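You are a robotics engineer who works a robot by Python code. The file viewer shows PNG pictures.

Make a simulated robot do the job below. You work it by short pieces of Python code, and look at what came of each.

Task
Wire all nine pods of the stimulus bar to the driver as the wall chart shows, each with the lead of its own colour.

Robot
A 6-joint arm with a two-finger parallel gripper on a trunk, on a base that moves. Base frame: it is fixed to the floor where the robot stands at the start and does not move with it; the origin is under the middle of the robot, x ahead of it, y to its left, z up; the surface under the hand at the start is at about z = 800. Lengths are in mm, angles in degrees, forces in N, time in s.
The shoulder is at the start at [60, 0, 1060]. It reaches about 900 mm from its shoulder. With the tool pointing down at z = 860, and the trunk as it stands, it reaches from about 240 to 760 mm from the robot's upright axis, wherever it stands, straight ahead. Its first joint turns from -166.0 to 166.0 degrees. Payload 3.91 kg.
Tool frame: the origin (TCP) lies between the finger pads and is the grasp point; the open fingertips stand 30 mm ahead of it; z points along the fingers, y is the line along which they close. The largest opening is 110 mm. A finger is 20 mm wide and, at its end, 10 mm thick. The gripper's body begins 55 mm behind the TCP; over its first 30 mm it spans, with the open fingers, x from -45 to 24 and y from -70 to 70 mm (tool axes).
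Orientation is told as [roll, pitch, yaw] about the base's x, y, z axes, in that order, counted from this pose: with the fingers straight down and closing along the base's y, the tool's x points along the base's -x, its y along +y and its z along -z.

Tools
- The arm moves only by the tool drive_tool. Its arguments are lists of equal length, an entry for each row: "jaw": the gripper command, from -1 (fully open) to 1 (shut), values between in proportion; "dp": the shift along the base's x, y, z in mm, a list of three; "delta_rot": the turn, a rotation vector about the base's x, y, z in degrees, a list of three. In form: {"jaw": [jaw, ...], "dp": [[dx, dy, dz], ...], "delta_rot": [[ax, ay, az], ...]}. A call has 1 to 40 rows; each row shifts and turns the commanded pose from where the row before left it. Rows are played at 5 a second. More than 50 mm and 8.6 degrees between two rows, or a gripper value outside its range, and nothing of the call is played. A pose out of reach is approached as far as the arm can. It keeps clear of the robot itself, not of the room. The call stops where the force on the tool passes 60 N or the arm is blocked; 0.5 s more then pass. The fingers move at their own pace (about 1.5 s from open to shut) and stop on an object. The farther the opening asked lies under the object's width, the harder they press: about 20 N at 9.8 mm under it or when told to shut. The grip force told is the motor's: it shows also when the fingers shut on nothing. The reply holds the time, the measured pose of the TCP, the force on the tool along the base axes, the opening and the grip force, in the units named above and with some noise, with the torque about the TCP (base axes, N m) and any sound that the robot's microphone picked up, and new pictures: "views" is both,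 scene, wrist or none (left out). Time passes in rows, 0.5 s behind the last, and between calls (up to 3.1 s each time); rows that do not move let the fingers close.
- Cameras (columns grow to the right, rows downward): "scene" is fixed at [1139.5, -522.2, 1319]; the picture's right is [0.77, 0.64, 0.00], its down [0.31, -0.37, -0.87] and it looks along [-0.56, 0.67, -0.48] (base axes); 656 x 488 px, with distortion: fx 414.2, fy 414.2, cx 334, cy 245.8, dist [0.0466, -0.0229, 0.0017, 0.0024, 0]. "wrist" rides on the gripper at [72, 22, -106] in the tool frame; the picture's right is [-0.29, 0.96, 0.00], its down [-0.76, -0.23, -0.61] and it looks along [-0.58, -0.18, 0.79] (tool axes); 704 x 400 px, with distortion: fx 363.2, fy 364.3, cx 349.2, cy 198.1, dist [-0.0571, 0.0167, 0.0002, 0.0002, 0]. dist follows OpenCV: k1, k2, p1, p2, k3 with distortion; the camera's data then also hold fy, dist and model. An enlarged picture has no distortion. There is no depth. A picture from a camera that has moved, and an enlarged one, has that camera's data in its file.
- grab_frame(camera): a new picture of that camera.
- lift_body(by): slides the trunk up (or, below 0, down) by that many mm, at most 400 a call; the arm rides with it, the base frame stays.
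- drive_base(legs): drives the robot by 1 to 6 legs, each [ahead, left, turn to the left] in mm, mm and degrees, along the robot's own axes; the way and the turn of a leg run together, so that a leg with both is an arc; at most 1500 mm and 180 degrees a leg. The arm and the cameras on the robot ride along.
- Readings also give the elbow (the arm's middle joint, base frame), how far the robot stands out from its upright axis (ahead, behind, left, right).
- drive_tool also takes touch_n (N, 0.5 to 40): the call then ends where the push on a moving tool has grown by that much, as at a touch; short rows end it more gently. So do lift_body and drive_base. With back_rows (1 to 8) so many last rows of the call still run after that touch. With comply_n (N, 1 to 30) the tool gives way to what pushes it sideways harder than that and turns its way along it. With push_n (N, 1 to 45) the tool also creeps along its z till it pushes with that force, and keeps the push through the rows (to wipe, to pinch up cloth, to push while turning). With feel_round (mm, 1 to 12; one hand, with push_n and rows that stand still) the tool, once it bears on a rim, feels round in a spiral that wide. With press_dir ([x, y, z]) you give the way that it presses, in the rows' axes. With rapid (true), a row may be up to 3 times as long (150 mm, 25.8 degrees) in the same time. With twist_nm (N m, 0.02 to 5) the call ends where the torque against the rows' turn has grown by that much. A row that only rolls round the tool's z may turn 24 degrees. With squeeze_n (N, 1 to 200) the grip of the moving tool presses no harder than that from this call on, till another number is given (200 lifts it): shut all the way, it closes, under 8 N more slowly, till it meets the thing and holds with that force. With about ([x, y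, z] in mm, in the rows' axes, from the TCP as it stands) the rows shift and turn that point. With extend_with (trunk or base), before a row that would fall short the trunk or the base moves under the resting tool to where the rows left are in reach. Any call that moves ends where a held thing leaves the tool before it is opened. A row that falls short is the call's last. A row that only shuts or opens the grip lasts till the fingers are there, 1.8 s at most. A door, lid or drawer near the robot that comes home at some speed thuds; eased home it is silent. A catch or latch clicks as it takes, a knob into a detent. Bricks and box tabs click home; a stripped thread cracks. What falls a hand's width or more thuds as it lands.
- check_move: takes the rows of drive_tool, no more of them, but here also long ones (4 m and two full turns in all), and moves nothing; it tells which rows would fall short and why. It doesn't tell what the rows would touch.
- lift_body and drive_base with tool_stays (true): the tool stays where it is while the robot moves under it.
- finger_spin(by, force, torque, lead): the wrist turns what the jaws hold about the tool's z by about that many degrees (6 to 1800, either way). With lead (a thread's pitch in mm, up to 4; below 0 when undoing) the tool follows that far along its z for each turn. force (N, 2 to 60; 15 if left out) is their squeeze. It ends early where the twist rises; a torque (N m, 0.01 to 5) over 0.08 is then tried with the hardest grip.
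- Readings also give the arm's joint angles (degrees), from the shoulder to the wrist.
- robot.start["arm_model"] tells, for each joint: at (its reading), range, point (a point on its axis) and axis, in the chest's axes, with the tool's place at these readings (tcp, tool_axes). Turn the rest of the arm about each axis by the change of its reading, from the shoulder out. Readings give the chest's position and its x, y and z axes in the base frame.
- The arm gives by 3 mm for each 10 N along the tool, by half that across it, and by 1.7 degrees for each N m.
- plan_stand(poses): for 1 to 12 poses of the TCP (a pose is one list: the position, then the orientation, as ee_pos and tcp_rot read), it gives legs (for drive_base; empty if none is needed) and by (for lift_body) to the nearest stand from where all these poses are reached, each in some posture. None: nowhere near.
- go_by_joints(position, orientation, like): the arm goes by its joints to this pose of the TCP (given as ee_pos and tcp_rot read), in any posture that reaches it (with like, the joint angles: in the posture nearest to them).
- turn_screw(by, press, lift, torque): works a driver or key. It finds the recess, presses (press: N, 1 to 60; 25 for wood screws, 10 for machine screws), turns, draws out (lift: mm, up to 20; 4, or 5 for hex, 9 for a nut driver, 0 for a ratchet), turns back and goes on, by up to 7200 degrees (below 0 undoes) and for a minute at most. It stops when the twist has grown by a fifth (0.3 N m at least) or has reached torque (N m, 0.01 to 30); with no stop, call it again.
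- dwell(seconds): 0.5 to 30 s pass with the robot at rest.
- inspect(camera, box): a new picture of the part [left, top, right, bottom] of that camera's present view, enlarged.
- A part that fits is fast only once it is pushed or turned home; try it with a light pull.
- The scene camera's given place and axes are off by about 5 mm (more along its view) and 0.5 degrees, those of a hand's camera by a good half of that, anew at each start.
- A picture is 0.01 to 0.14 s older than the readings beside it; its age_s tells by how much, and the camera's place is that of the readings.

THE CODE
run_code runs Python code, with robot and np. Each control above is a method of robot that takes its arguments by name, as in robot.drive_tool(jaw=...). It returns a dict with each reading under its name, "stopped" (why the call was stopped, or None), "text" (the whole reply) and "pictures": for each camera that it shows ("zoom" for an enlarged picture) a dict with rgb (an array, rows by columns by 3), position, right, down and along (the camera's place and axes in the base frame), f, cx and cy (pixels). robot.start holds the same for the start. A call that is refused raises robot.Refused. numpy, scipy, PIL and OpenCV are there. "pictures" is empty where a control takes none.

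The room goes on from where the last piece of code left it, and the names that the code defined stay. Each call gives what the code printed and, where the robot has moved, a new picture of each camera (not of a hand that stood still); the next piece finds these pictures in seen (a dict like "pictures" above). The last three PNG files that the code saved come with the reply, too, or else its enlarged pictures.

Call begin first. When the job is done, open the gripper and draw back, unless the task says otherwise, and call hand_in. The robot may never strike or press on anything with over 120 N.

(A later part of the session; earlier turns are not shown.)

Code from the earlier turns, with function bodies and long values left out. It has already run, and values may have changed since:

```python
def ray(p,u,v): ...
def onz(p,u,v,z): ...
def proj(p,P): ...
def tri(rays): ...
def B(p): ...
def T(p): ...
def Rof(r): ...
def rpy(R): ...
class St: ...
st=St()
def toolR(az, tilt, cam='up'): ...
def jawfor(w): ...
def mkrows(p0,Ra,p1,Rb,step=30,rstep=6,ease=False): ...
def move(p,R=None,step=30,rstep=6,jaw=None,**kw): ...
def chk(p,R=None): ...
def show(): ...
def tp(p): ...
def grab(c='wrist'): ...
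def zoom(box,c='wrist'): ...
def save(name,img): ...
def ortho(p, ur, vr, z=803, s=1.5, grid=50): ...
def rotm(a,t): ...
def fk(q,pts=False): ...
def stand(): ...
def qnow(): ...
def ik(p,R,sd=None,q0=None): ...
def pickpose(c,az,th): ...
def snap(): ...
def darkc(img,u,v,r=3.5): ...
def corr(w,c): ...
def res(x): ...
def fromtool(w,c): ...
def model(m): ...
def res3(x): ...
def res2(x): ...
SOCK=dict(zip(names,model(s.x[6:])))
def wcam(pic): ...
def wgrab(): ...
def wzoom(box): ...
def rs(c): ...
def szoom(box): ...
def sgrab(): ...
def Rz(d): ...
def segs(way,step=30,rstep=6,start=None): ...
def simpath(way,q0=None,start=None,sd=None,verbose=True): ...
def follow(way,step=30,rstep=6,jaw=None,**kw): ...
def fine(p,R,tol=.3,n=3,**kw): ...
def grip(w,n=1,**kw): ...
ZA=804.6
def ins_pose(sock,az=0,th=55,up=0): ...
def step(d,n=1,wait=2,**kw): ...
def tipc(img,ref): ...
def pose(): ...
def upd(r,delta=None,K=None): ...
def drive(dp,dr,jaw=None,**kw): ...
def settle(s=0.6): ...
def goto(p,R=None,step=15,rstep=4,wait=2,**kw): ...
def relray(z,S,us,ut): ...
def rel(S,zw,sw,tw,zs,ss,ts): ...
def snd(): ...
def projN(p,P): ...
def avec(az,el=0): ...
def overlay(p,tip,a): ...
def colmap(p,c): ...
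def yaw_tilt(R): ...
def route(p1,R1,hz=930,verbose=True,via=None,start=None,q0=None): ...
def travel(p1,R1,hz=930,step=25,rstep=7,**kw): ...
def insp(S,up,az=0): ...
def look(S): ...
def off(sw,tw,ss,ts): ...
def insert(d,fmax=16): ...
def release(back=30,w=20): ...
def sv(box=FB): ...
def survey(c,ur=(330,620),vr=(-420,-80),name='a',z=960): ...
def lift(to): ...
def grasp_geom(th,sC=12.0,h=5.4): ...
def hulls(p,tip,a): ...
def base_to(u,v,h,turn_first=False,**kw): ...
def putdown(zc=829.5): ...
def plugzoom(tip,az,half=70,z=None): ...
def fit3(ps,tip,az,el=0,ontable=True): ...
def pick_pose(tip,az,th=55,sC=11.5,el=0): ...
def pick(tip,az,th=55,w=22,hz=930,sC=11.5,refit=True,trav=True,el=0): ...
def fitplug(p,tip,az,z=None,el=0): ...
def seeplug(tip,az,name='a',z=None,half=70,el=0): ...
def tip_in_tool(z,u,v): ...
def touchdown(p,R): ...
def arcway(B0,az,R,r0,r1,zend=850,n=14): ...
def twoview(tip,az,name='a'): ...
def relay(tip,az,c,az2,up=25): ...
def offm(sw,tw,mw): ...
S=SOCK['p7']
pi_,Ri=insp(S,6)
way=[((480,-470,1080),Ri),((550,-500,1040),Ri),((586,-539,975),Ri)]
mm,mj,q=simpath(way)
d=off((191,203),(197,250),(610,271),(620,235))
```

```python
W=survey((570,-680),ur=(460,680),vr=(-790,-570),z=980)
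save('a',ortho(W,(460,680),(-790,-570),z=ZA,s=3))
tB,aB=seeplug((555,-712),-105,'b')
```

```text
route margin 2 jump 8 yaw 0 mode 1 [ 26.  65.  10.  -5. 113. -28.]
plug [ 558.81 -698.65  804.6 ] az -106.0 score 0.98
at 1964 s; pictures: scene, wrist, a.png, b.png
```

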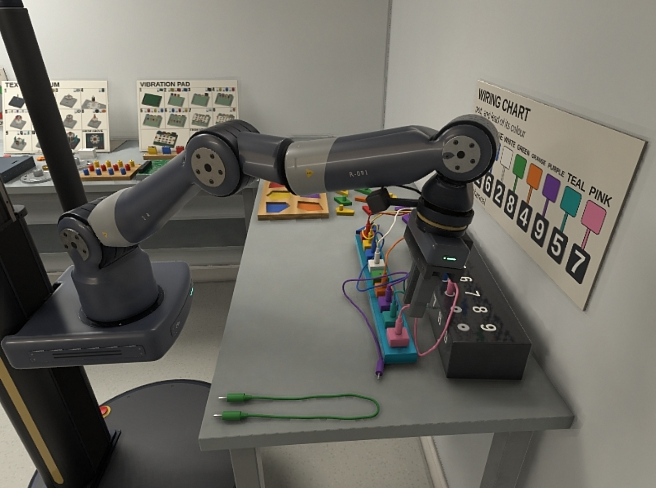

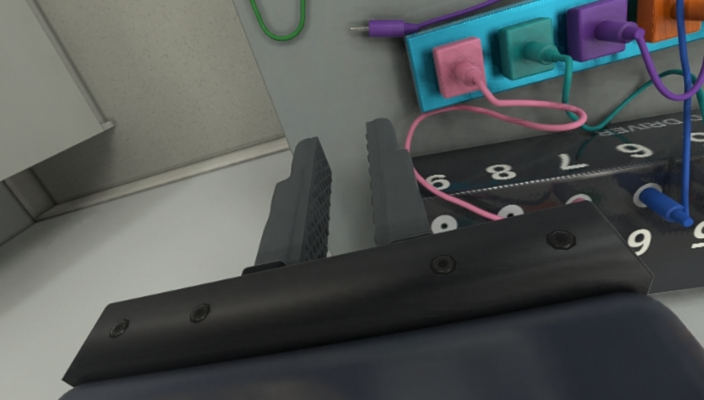

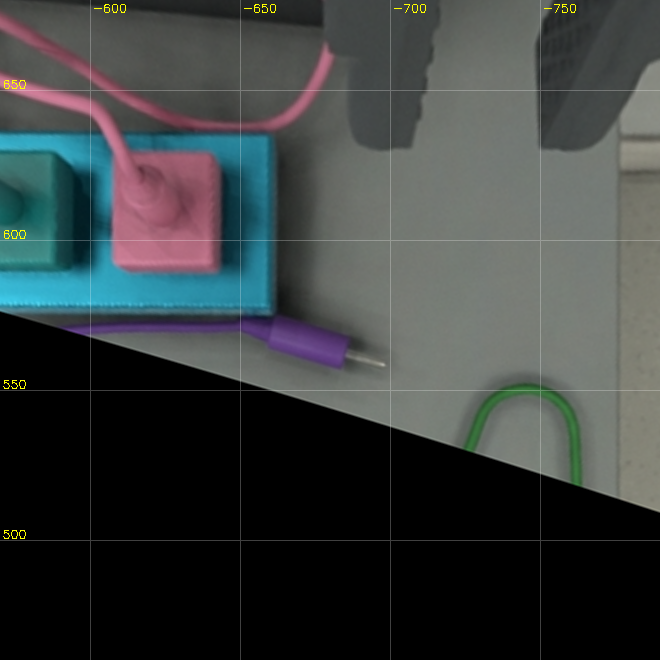

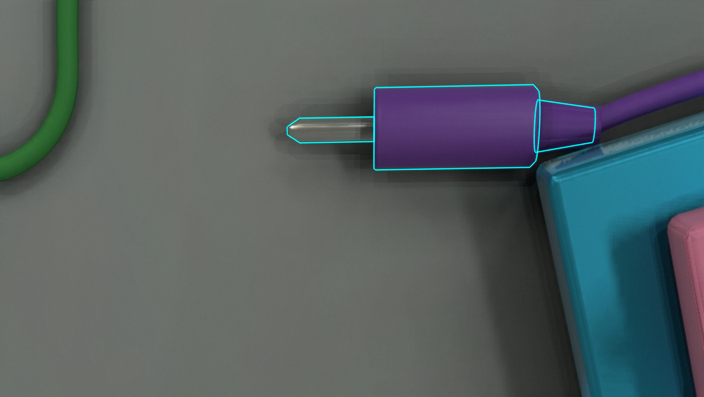

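```python
pp,Rp=pick_pose(tB,aB,0,16,0);print(pp,ik(pp,Rp))
goto((540,-690,960),toolR(0,0,'down'),step=12)
w=route(pp+[0,0,45],Rp,950)
pick(tB,aB,th=0,w=19,sC=16,hz=950)
```

```text
[ 563.21 -683.26  829.2 ] (array([  27.29,   53.12,   59.76,   -0.04,   67.13, -101.81]), np.float64(47.874571999238995))
route margin 32 jump 3 yaw 74 mode 0 [  27.   50.   57.   -0.   73. -102.]
route margin 32 jump 3 yaw 74 mode 0 [  27.   50.   57.   -0.   73. -102.]
plug [ 560.96 -697.21  804.6 ] az -106.1 score 0.87
touch dz 0.7 [-0.33 -0.38  1.67] open 10.9 20.1
t 1979.7 p [ 565.31 -682.28  860.04] z [-0.  0. -1.] x [-0.28 -0.96 -0.  ] F [-0.92  0.49  0.3 ] open 10.8 gf 20.1 q [27.1, 51.1, 0.0, 57.6, 0.0, 71.4, -101.5]
at 1980 s; pictures: scene, wrist, a.png, b.png
```

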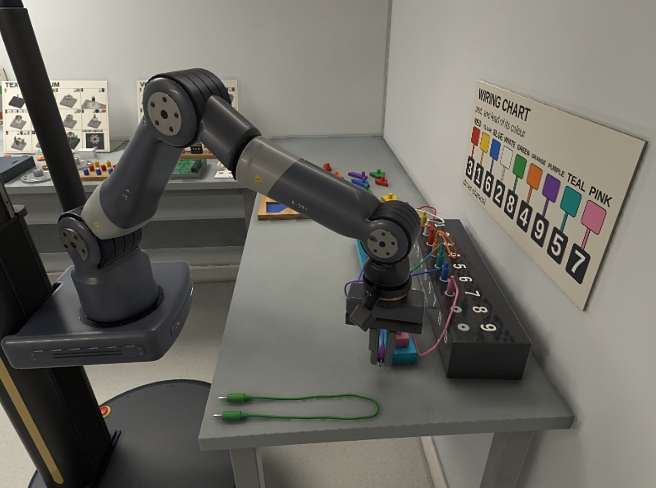

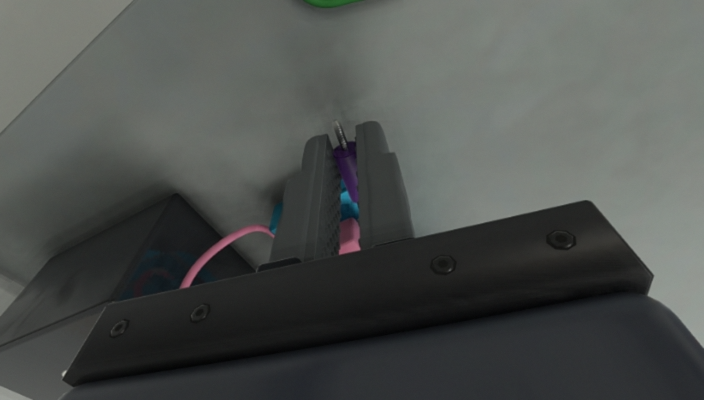

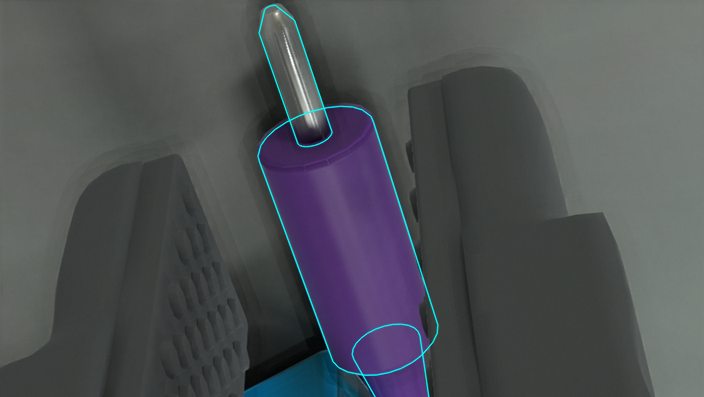

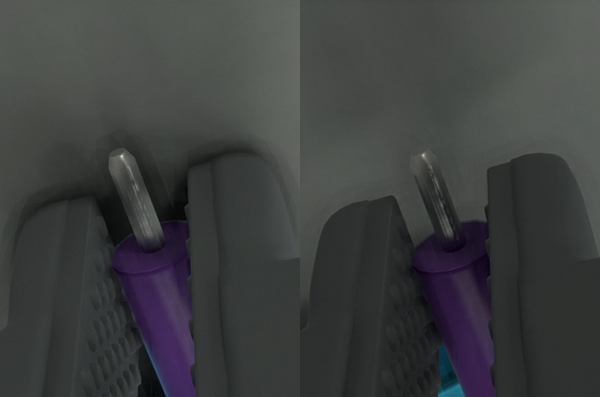

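```python
p,R=pose()
way=[((520,-680,860),R),((440,-650,860),toolR(-120,0,'up')),((385,-605,850),toolR(-135,0,'up'))]
mm,mj,q=simpath(way)
if mm>3:
    follow(way,step=8,rstep=4,touch_n=5);print(st.r['stopped']);settle(1)
    save('c',szoom([230,220,470,420])['rgb'])
    putdown()
    W=survey((395,-585),ur=(300,560),vr=(-720,-460),z=935)
    tB,aB=seeplug((374,-616),-135,'b')
```

```text
margin 45 maxjump 4 min|q6| 51 end [ 29.  26. 103.  -0.  51. -75.]
None
put [ 384.98 -604.74  829.5 ] [ 0.98 -0.27  2.64]
route margin 37 jump 3 yaw -45 mode 0 [ 25.  29.  82.  -4.  78. -24.]
plug [ 371.83 -615.33  804.6 ] az -141.2 score 0.97
at 2004 s; pictures: scene, wrist, c.png, a.png, b.png
```

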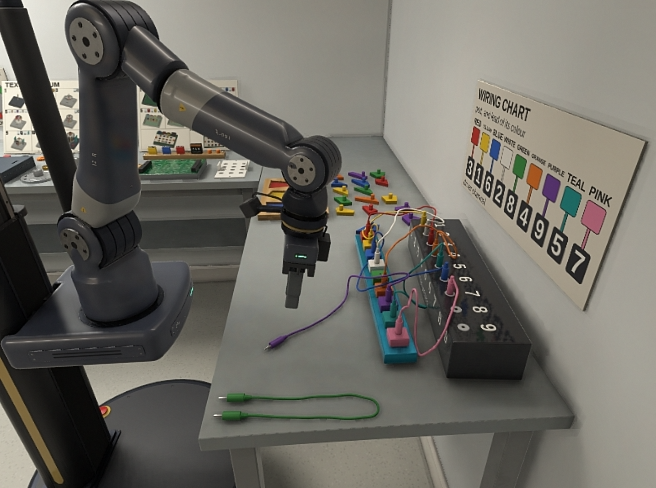

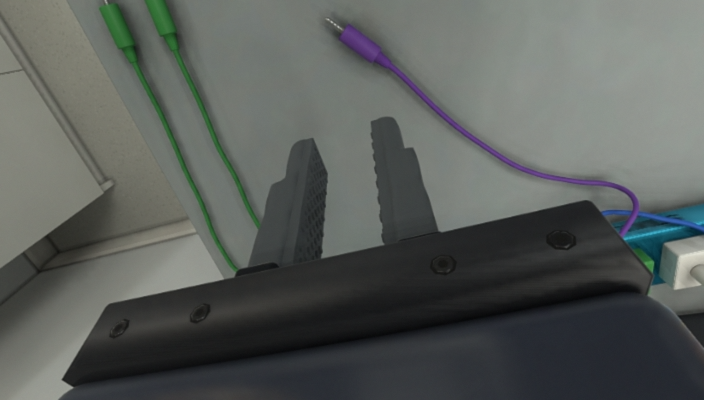

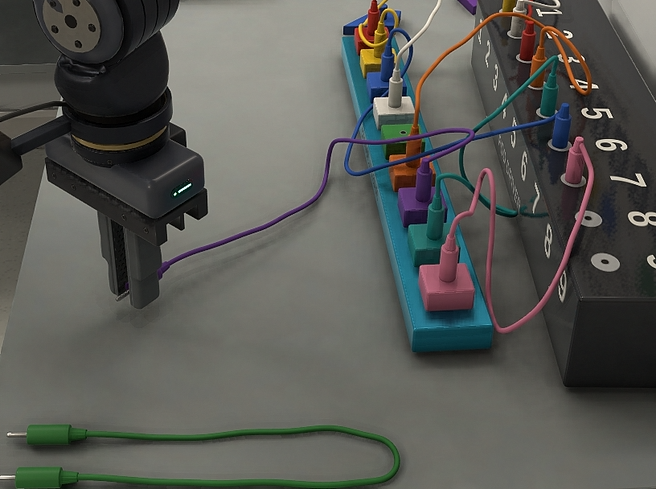

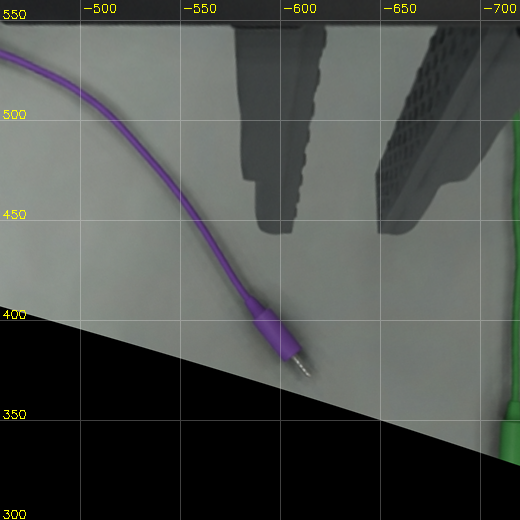

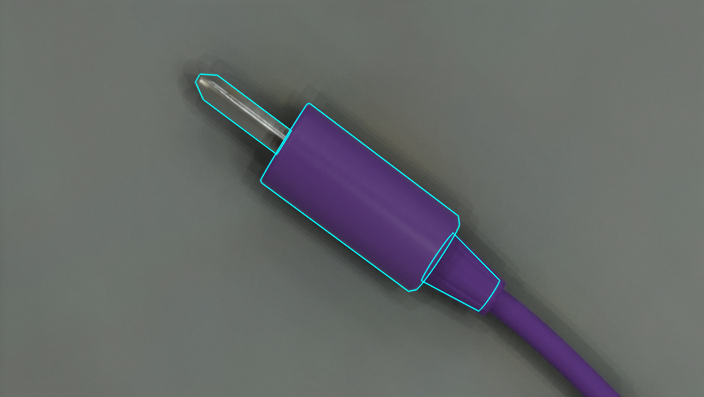

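```python
pp,Rp=pick_pose(tB,aB,55,11.5,0);print(pp,ik(pp,Rp))
w=route(pp+[0,0,45],Rp,935)
for a_ in (-20,0,20,40,60):
    st.th=55;print(a_,ik(*insp(SOCK['d9'],6,a_)))
pick(tB,aB,hz=935)
```

```text
[ 410.3  -584.44  824.6 ] (array([  6.81,  51.9 ,  82.48, -36.18,  90.32, -30.98]), np.float64(24.675155929797995))
route margin 13 jump 2 yaw 39 mode 0 [  7.  47.  82. -36.  95. -34.]
-20 (array([21.18, 45.48, 61.53,  1.52, 38.03, -2.59]), np.float64(59.52763131586395))
0 (array([ 25.93,  47.27,  58.36,  21.37,  44.34, -37.81]), np.float64(56.356805156286526))
20 (array([ 29.64,  52.14,  49.54,  31.12,  58.28, -62.08]), np.float64(47.54258567026908))
40 (array([ 31.79,  60.24,  34.39,  34.21,  76.11, -77.97]), np.float64(32.38881204807318))
60 (array([ 32.33,  75.38,   4.61,  35.51,  99.81, -86.52]), np.float64(2.614003227571068))
route margin 13 jump 2 yaw 39 mode 0 [  7.  47.  82. -36.  95. -34.]
plug [ 372.16 -615.36  804.6 ] az -141.3 score 0.88
touch dz 0.5 [ 0.19 -0.75  2.12] open 11.0 19.6
t 2017.7 p [ 410.81 -584.19  855.38] z [-0.64 -0.51 -0.58] x [-0.46 -0.36  0.82] F [-0.07 -0.35  0.5 ] open 10.9 gf 20.9 q [6.9, 48.2, 0.0, 82.2, -36.1, 93.2, -33.1]
at 2018 s; pictures: scene, wrist, a.png, b.png
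```

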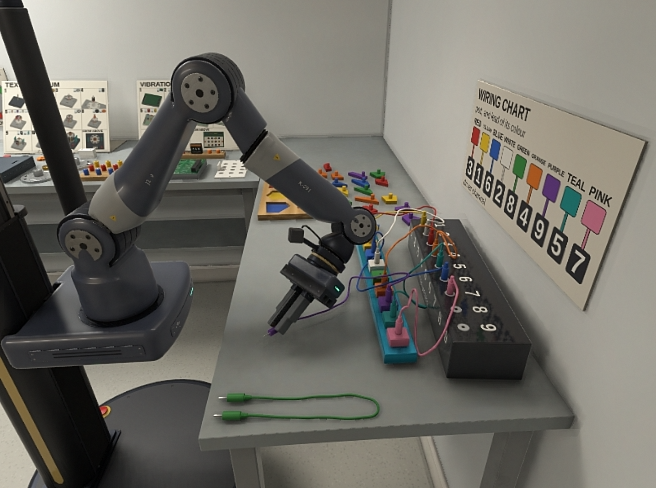

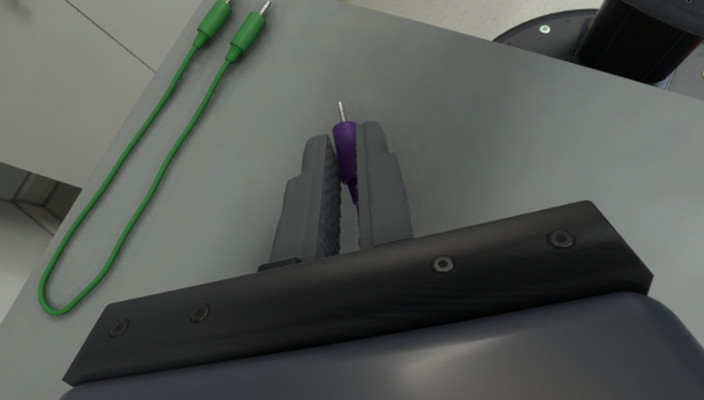

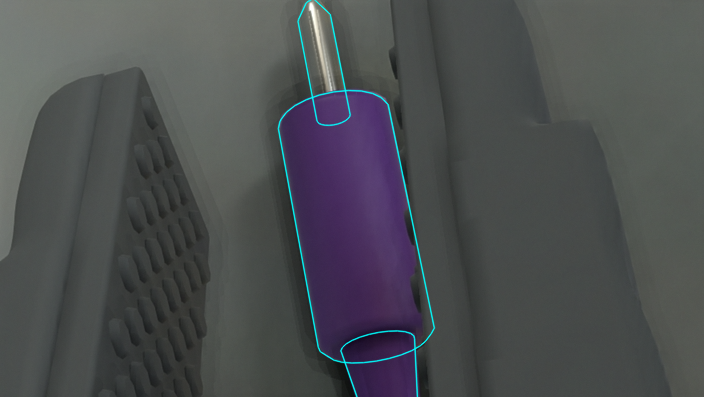

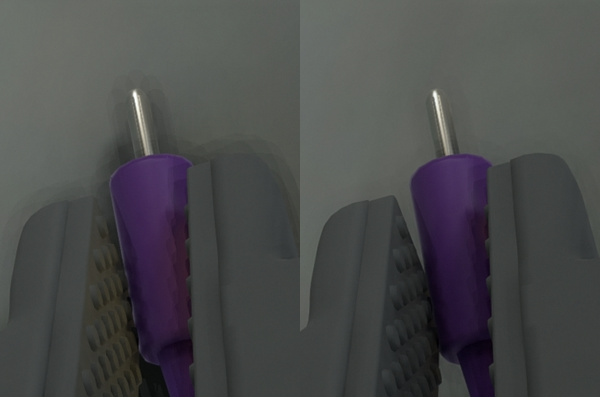

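```python
TT=tip_in_tool(st.Zg,285,91);print(TT)
S=SOCK['d9'];pi_,Ri=insp(S,6);print(pi_)
p,R=pose()
way=[((405,-600,890),toolR(-148,35,'up')),((400,-660,920),toolR(-165,0,'up')),((420,-740,930),Ri),((500,-800,920),Ri)]
mm,mj,q=simpath(way)
if mm>3:
    follow(way,step=8,rstep=4);settle(1.5);show()
    save('a',szoom([270,220,520,430])['rgb'])
```

```text
[12.57 -0.59 51.77]
[ 679.24 -667.35  933.79]
margin 23 maxjump 4 min|q6| 45 end [ 49.  39.  75.  36.  48. -70.]
t 2027.7 p [ 500.23 -801.93  919.86] z [ 0.57 -0.   -0.82] x [-0.82  0.   -0.57] F [ 0.14  0.1  -0.06] open 10.9 gf 19.9 q [49.3, 39.4, 0.0, 74.2, 35.9, 48.1, -69.9]
at 2028 s; pictures: scene, wrist, a.png
```

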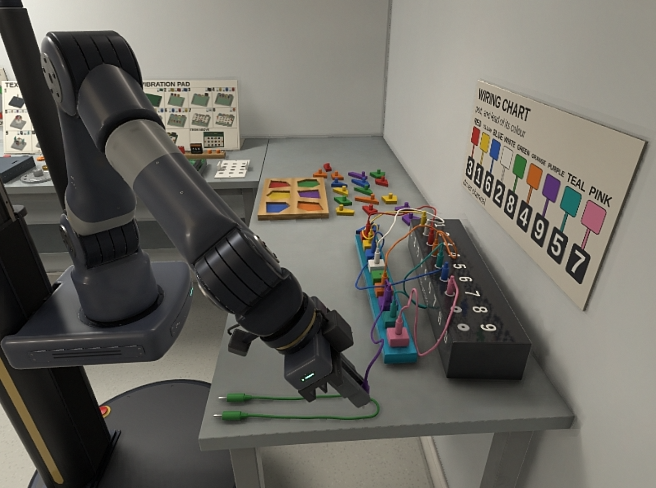

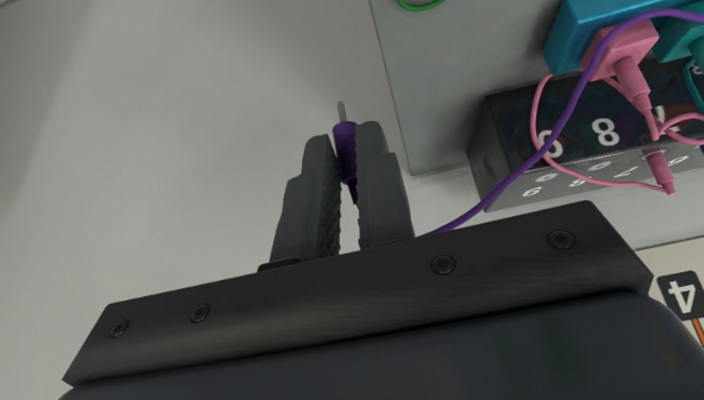

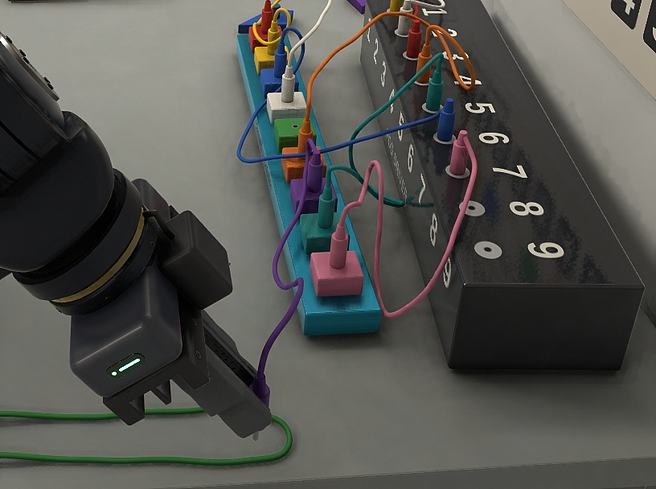

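```python
way=[((590,-790,915),Ri),((655,-760,935),Ri),((675,-730,944),Ri),(pi_+[0,0,10],Ri)]
mm,mj,q=simpath(way)
if mm>3:
    follow(way,step=8,rstep=4);goto(pi_,Ri,step=4,touch_n=4);settle(1);look(S);show()
    save('a',szoom([330,230,530,410])['rgb'])
```

```text
margin 47 maxjump 3 min|q6| 46 end [ 26.  47.  57.  21.  46. -37.]
wrist sock [172.41 161.17] tip [189.73 234.31] scene sock [607.32 263.03] tip [614.62 180.71]
t 2037.7 p [ 678.99 -667.17  934.75] z [ 0.57  0.   -0.82] x [-0.82 -0.01 -0.57] F [-0.49 -0.12 -0.17] open 10.9 gf 20.5 q [26.0, 46.8, 0.0, 58.2, 21.4, 45.1, -38.0]
at 2038 s; pictures: scene, wrist, b.png, a.png
```

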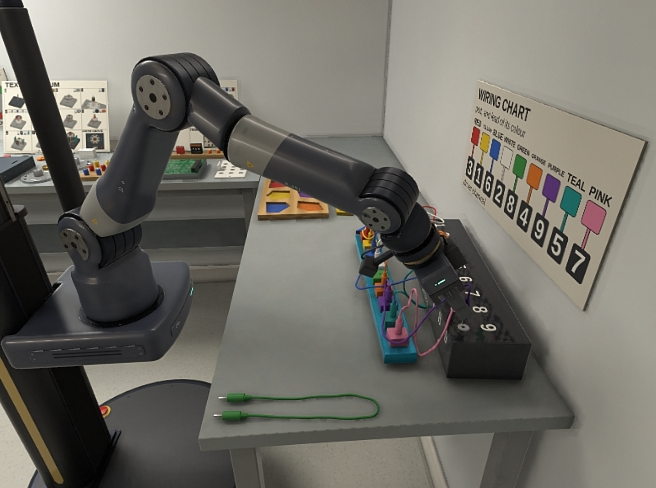

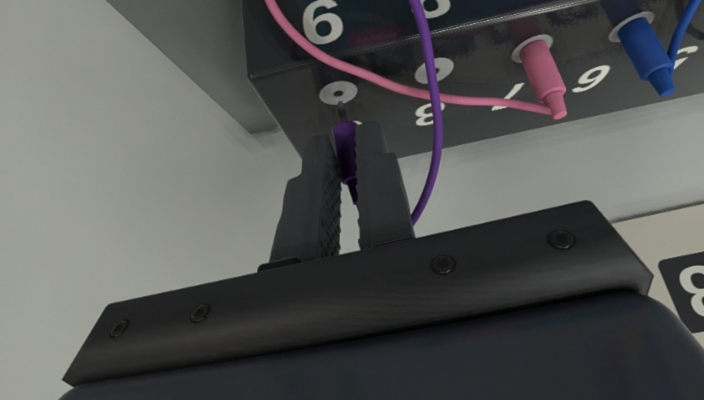

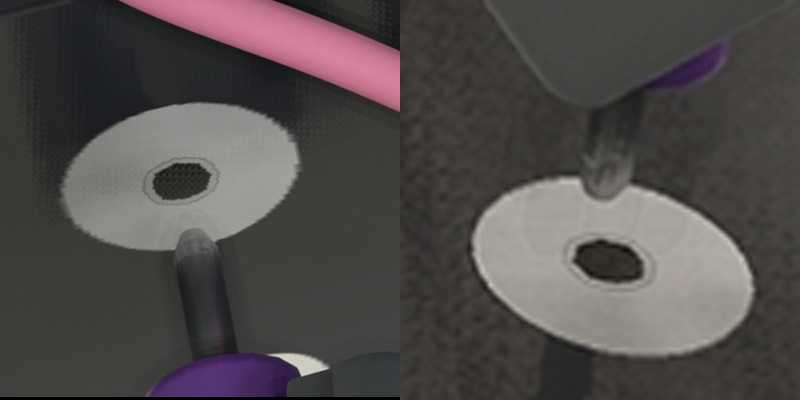

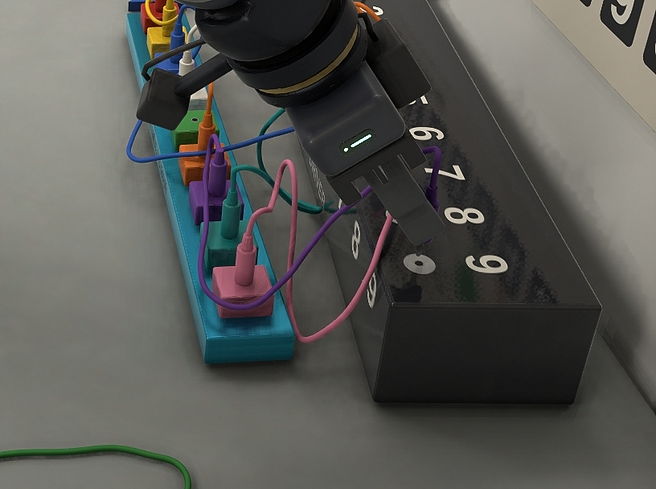

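```python
d=off((181,181),(194,230),(609,261),(604,193))
if np.hypot(*d[:2])<3 and 2<d[2]<9:
    ok=insert(d)
    if ok: release();W1=wgrab();save('b',W1['rgb']);goto(pose()[0]+[-40,0,70],step=12)
save('a',szoom([330,230,530,410])['rgb'])
```

```text
offset [-1.06  0.5   5.37] miss 0.16
0.2:-0,-0,-0.4 | 1.5:1,0,-0.4 | 2.8:1,2,1.2 | 4.0:-1,3,2.6 | 4.9:0,1,3.1 | 6.3:1,1,2.5 | 8.0:-1,1,4.5 | 9.3:0,2,5.1 | 9.7:-1,2,6.6 | 10.1:-2,2,8.1 | 10.7:-0,1,8.9 | 11.4:0,1,10.8 | 13.3:0,1,8.2*['heard: snap'] | 14.7:-0,2,10.1 | 15.7:0,2,11.6 | 16.4:-3,2,15.0 | 16.9:-3,3,16.6
snap True
at 2060 s; pictures: scene, wrist, b.png, a.png
```

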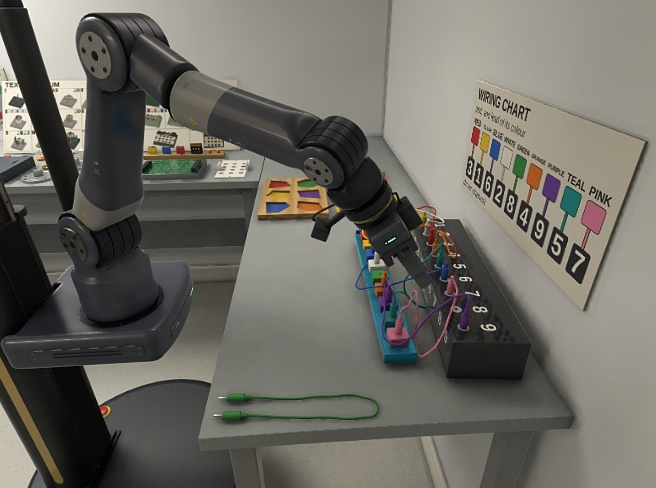

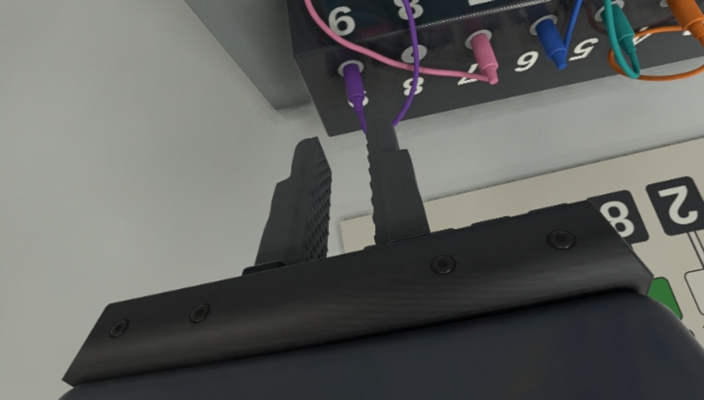

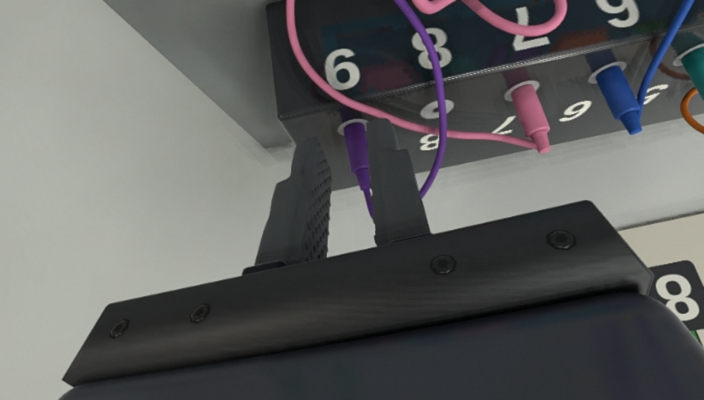

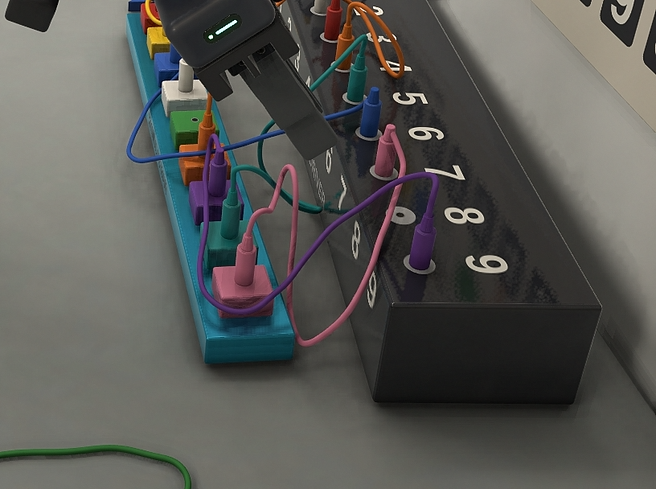

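```python
Wd8=wgrab();Sd8=szoom([400,260,500,350]);save('c',Sd8['rgb'])
travel((365,-735,930),toolR(0,-10,'down'),hz=1000);settle()
g1,ga1=seeplug((311,-716),180,'a');g2,ga2=seeplug((309,-747),180,'b')
for g,ga in((g1,ga1),(g2,ga2)):
    for th in (47,55):
        pp,Rp=pick_pose(g,ga,th,11.5,0);print(th,pp,ik(pp,Rp),ik(pp+[0,0,45],Rp)[1])
```

```text
route margin 27 jump 3 yaw -0 mode 0 [ 42.  31.  79.  -7.  77. -41.]
plug [ 309.82 -714.06  804.6 ] az 176.4 score 0.94
plug [ 307.69 -745.99  804.6 ] az 176.4 score 0.95
47 [ 355.35 -716.89  826.97] (array([ 34.11,  55.72,  68.55, -22.4 ,  97.71, -25.46]), np.float64(17.29260924151818)) 12.538942492142738
55 [ 359.06 -717.12  824.6 ] (array([ 32.97,  60.59,  63.61, -25.09, 105.38, -25.31]), np.float64(9.624134317885378)) 5.347981408957466
47 [ 353.23 -748.82  826.97] (array([ 36.91,  57.89,  64.02, -24.39,  98.94, -28.58]), np.float64(16.060118024714896)) 11.500655669160821
55 [ 356.94 -749.05  824.6 ] (array([ 35.72,  62.74,  58.97, -27.49, 106.59, -28.6 ]), np.float64(8.414742331809762)) 4.340110518792557
at 2066 s; pictures: scene, wrist, c.png, a.png, b.png
```

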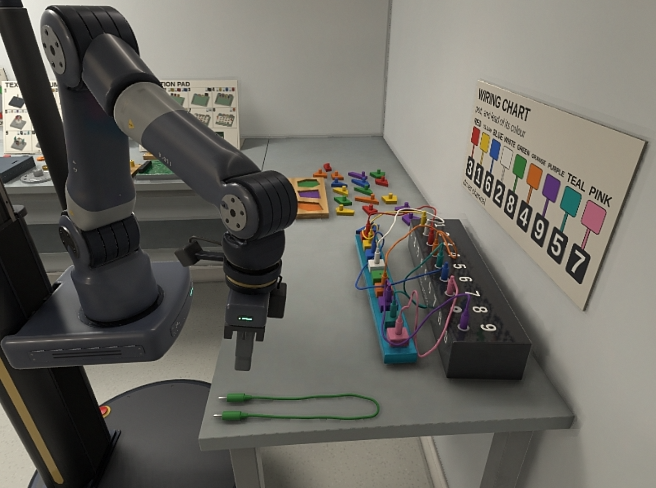

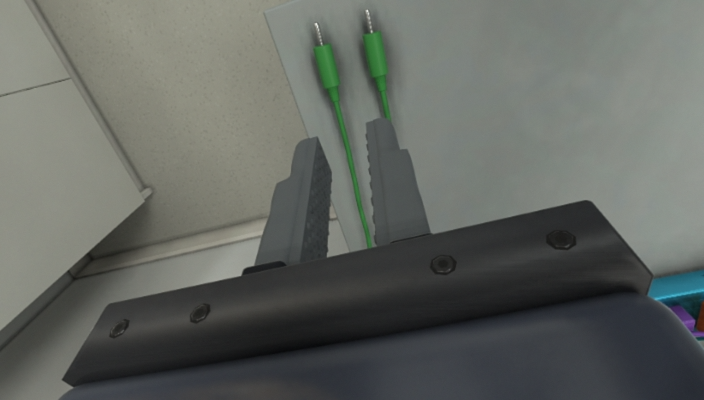

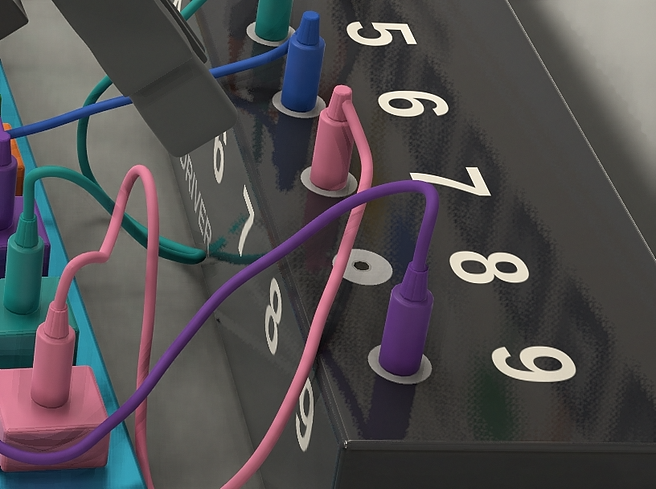

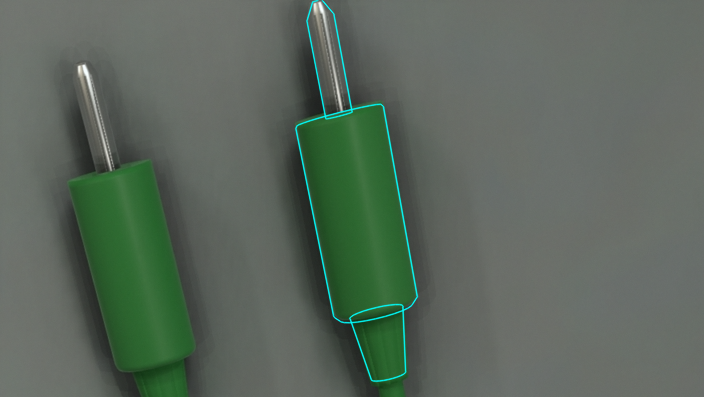

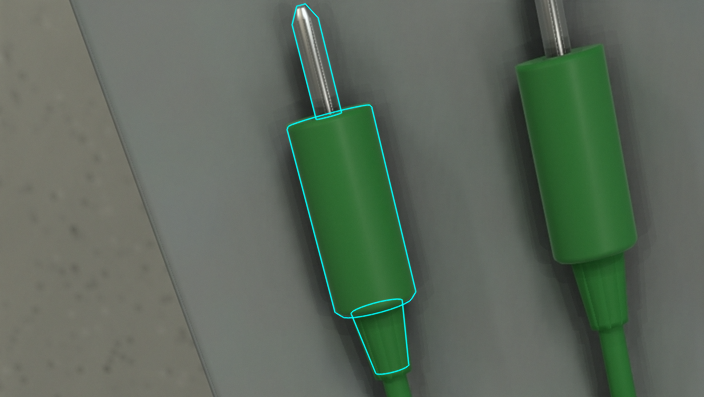

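```python
pp,Rp=pick_pose(g2,ga2,51,10.7,0);print(pp,ik(pp,Rp))
w=route(pp+[0,0,45],Rp,900)
pick(g2,ga2,th=51,sC=10.7,w=20,hz=900)
```

```text
[ 355.92 -748.99  825.85] (array([ 36.24,  60.39,  61.29, -25.9 , 102.9 , -28.52]), np.float64(12.09980542673398))
route margin 5 jump 2 yaw -3 mode 0 [ 36.  56.  61. -26. 107. -31.]
route margin 5 jump 2 yaw -3 mode 0 [ 36.  56.  61. -26. 107. -31.]
plug [ 307.2  -745.66  804.6 ] az 174.9 score 0.74
touch dz -0.1 [ 0.42 -0.02  1.65] open 10.3 20.4
t 2079.7 p [ 355.54 -749.21  855.61] z [-0.78  0.07 -0.63] x [-0.62  0.05  0.78] F [-0.5   0.35 -0.1 ] open 10.3 gf 20.0 q [36.7, 57.6, 0.0, 60.6, -25.6, 106.5, -29.3]
at 2080 s; pictures: scene, wrist, a.png, b.png
```

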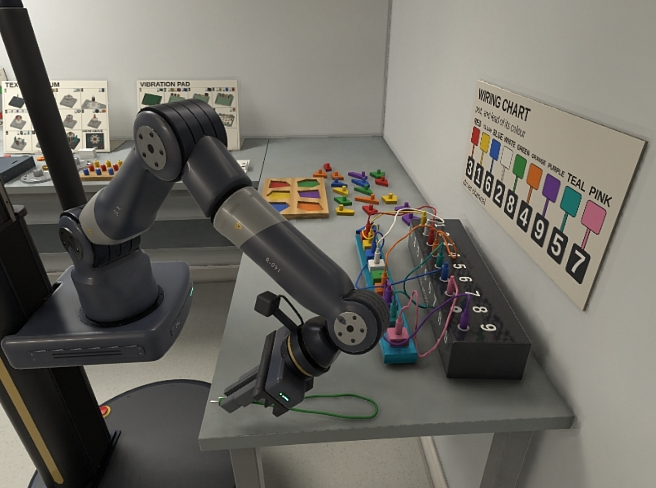

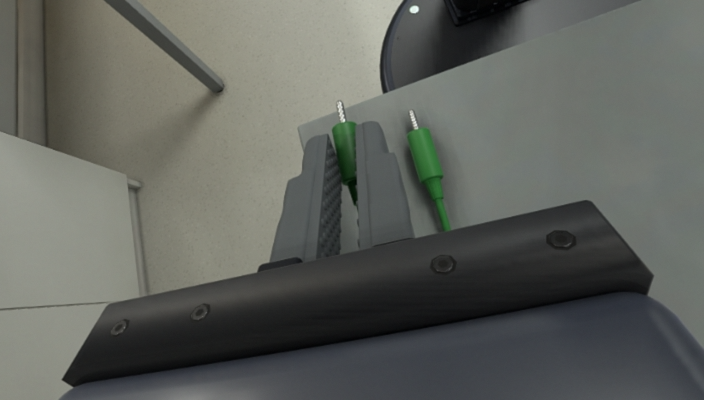

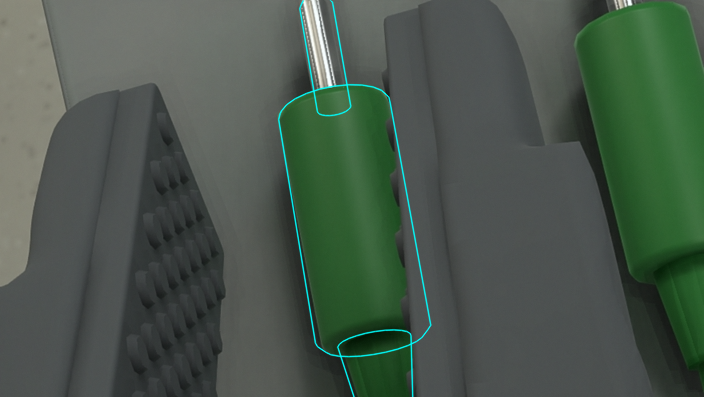

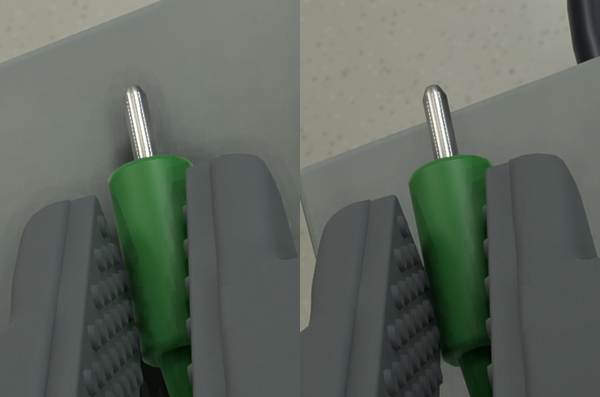

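```python
TT=tip_in_tool(st.Zg,283,87);print(TT)
S=SOCK['p5'];pi_,Ri=insp(S,6);print(pi_)
p,R=pose()
way=[((400,-745,890),toolR(177,30,'up')),((460,-730,960),toolR(180,0,'up')),((500,-690,1040),toolR(180,-25,'up'))]
mm,mj,q=simpath(way)
if mm>3:
    follow(way,step=8,rstep=4);settle(1.5);show()
    save('a',szoom([190,200,480,450])['rgb'])
```

```text
[13.9  -0.42 49.98]
[ 585.13 -446.52  893.99]
margin 10 maxjump 2 min|q6| 64 end [ 37.  24.  73.  17.  64. -42.]
t 2088.6 p [ 500.28 -689.87 1040.22] z [ 0.42 -0.   -0.91] x [-0.91  0.   -0.42] F [ 0.09 -0.17  0.04] open 10.3 gf 20.2 q [36.9, 23.7, 0.0, 73.0, 16.5, 63.9, -42.1]
at 2089 s; pictures: scene, wrist, a.png
```

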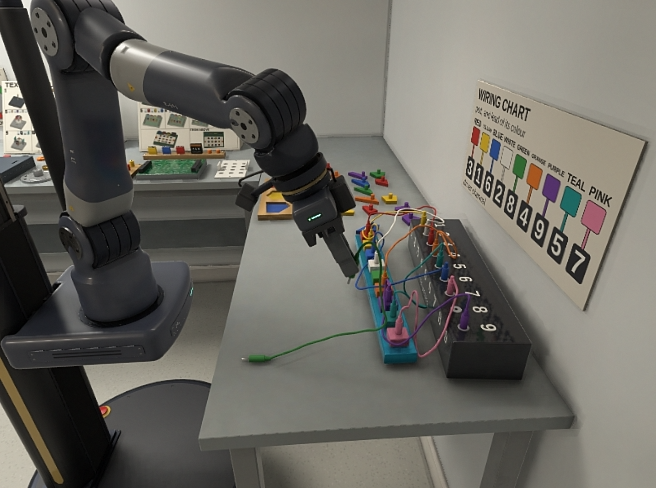

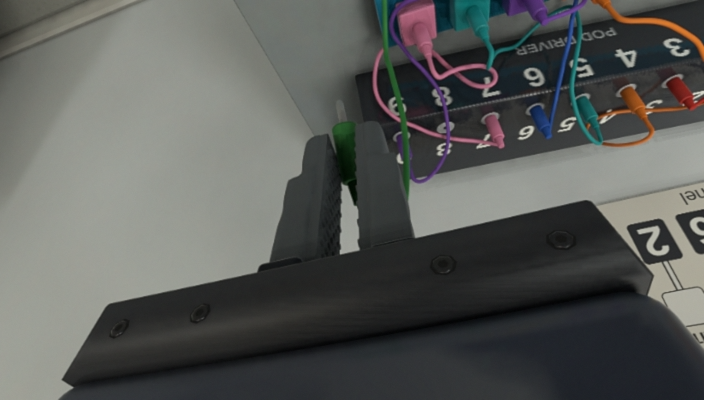

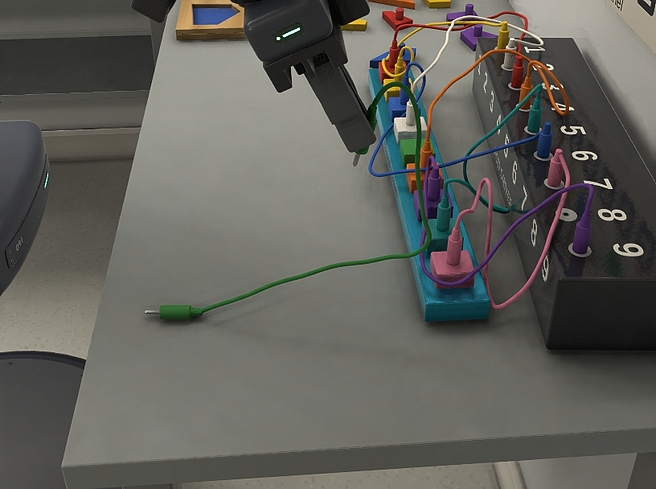

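```python
way=[((470,-600,1070),Ri),((490,-470,1060),Ri),((555,-447,970),Ri)]
mm,mj,q=simpath(way)
if mm>3:
    follow(way,step=10,rstep=4);settle(1.5);show()
    save('a',szoom([220,190,480,420])['rgb'])
```

```text
margin 52 maxjump 5 min|q6| 25 end [  4.  18.  99.   7.  25. -10.]
t 2098.1 p [ 554.66 -445.83  970.44] z [ 0.63  0.   -0.78] x [-0.78  0.   -0.63] F [-0.09 -0.11  0.09] open 10.3 gf 20.3 q [4.1, 17.6, 0.0, 98.8, 7.0, 24.8, -9.8]
at 2098 s; pictures: scene, wrist, a.png
```

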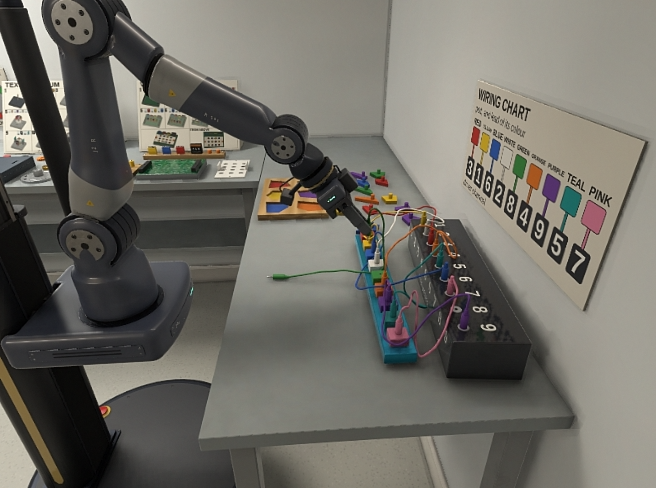

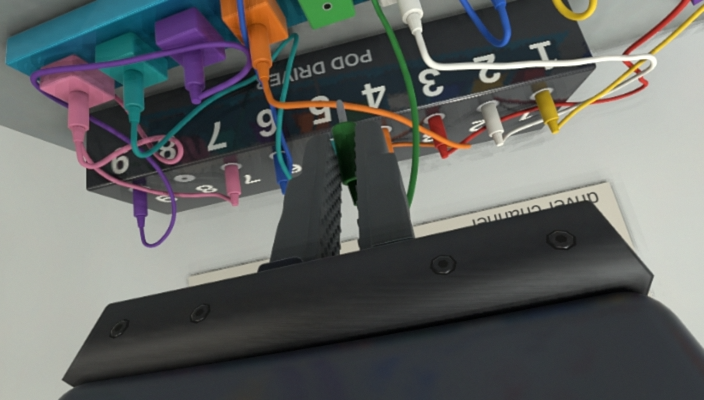

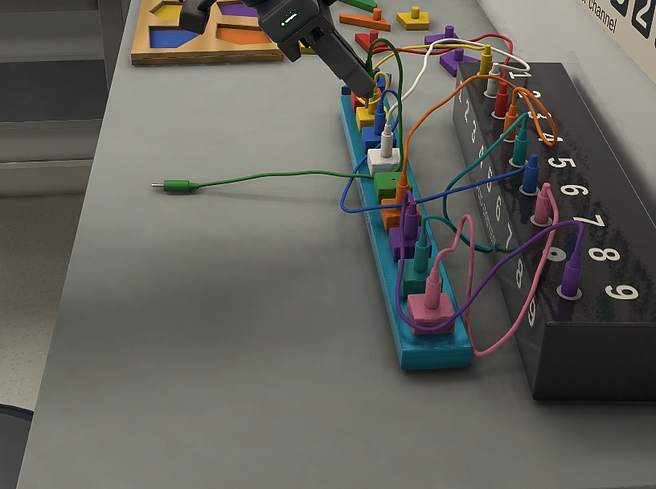

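```python
mm,mj,q=simpath([(pi_+[-18,0,35],Ri),(pi_,Ri),(pi_-[0,0,22],Ri)])
if mm>3 and mj<15:
    goto(pi_+[-18,0,35],Ri,step=8,wait=0);goto(pi_+[-6,0,8],Ri,step=6,touch_n=4,wait=0);goto(pi_,Ri,step=4,touch_n=4);settle(1);look(S);show()
    save('a',szoom([250,200,470,380])['rgb'])
```

```text
margin 52 maxjump 3 min|q6| 10 end [  4.  32.  99.  15.  10. -18.]
wrist sock [166.93 149.17] tip [185.95 226.76] scene sock [606.52 260.64] tip [616.96 200.48]
t 2103.9 p [ 585.86 -446.31  894.24] z [ 0.63 -0.   -0.78] x [-0.78  0.   -0.63] F [-0.1  -0.09 -0.04] open 10.3 gf 19.7 q [3.8, 29.3, 0.0, 98.0, 11.1, 14.0, -14.0]
at 2104 s; pictures: scene, wrist, b.png, a.png
```

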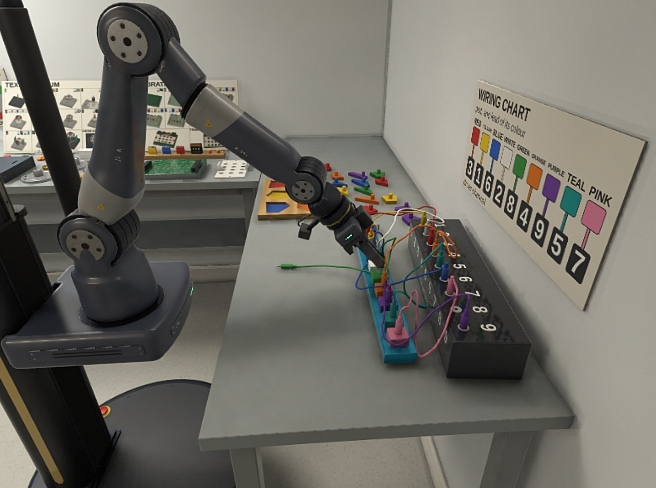

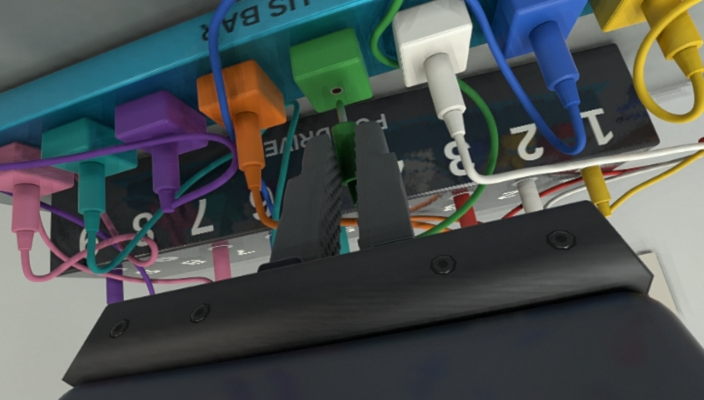

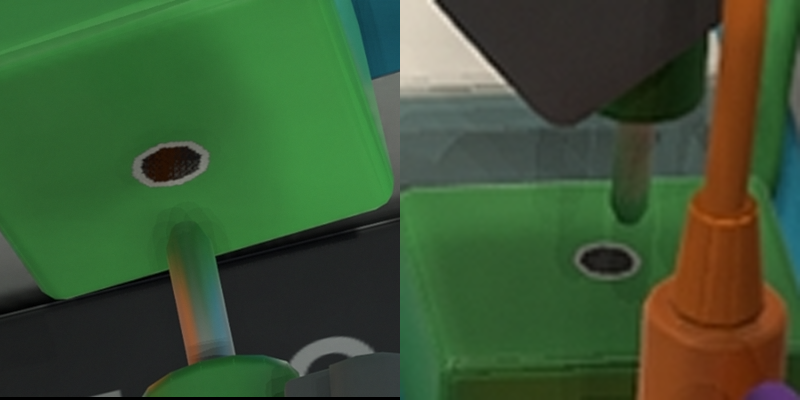

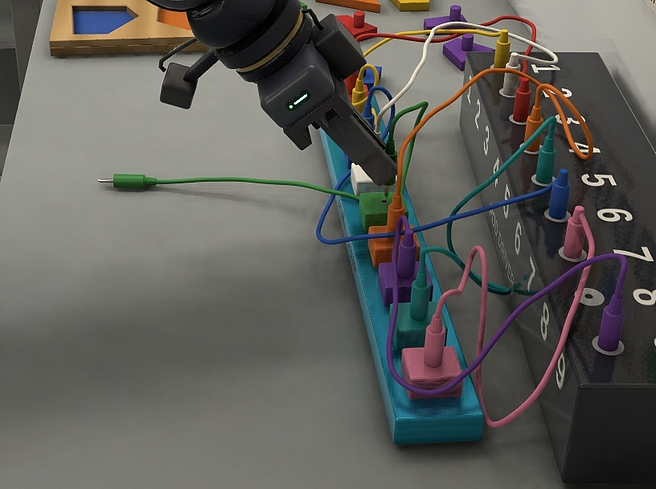

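```python
d=off((171,164),(186,220),(607,261),(627,222))
if np.hypot(*d[:2])<3 and 2<d[2]<9:
    ok=insert(d)
    if ok: release();save('b',wgrab()['rgb']);goto(pose()[0]+[-50,0,70],step=12)
save('a',szoom([260,190,470,350])['rgb'])
```

```text
offset [1.57 0.04 3.94] miss 0.06
0.7:-0,-0,0.0 | 1.8:0,0,0.9 | 2.6:1,3,3.3 | 4.0:1,2,2.1 | 5.3:1,3,3.7 | 6.8:2,3,2.7 | 8.1:2,3,4.2 | 9.0:1,1,5.4 | 10.2:0,1,7.4 | 11.0:0,2,9.1 | 11.8:-0,3,10.5 | 13.2:1,3,8.1*['heard: snap'] | 14.5:3,3,8.2 | 15.4:2,3,10.7 | 16.0:0,3,13.2 | 16.5:-1,3,16.6
snap True
at 2126 s; pictures: scene, wrist, b.png, a.png
```

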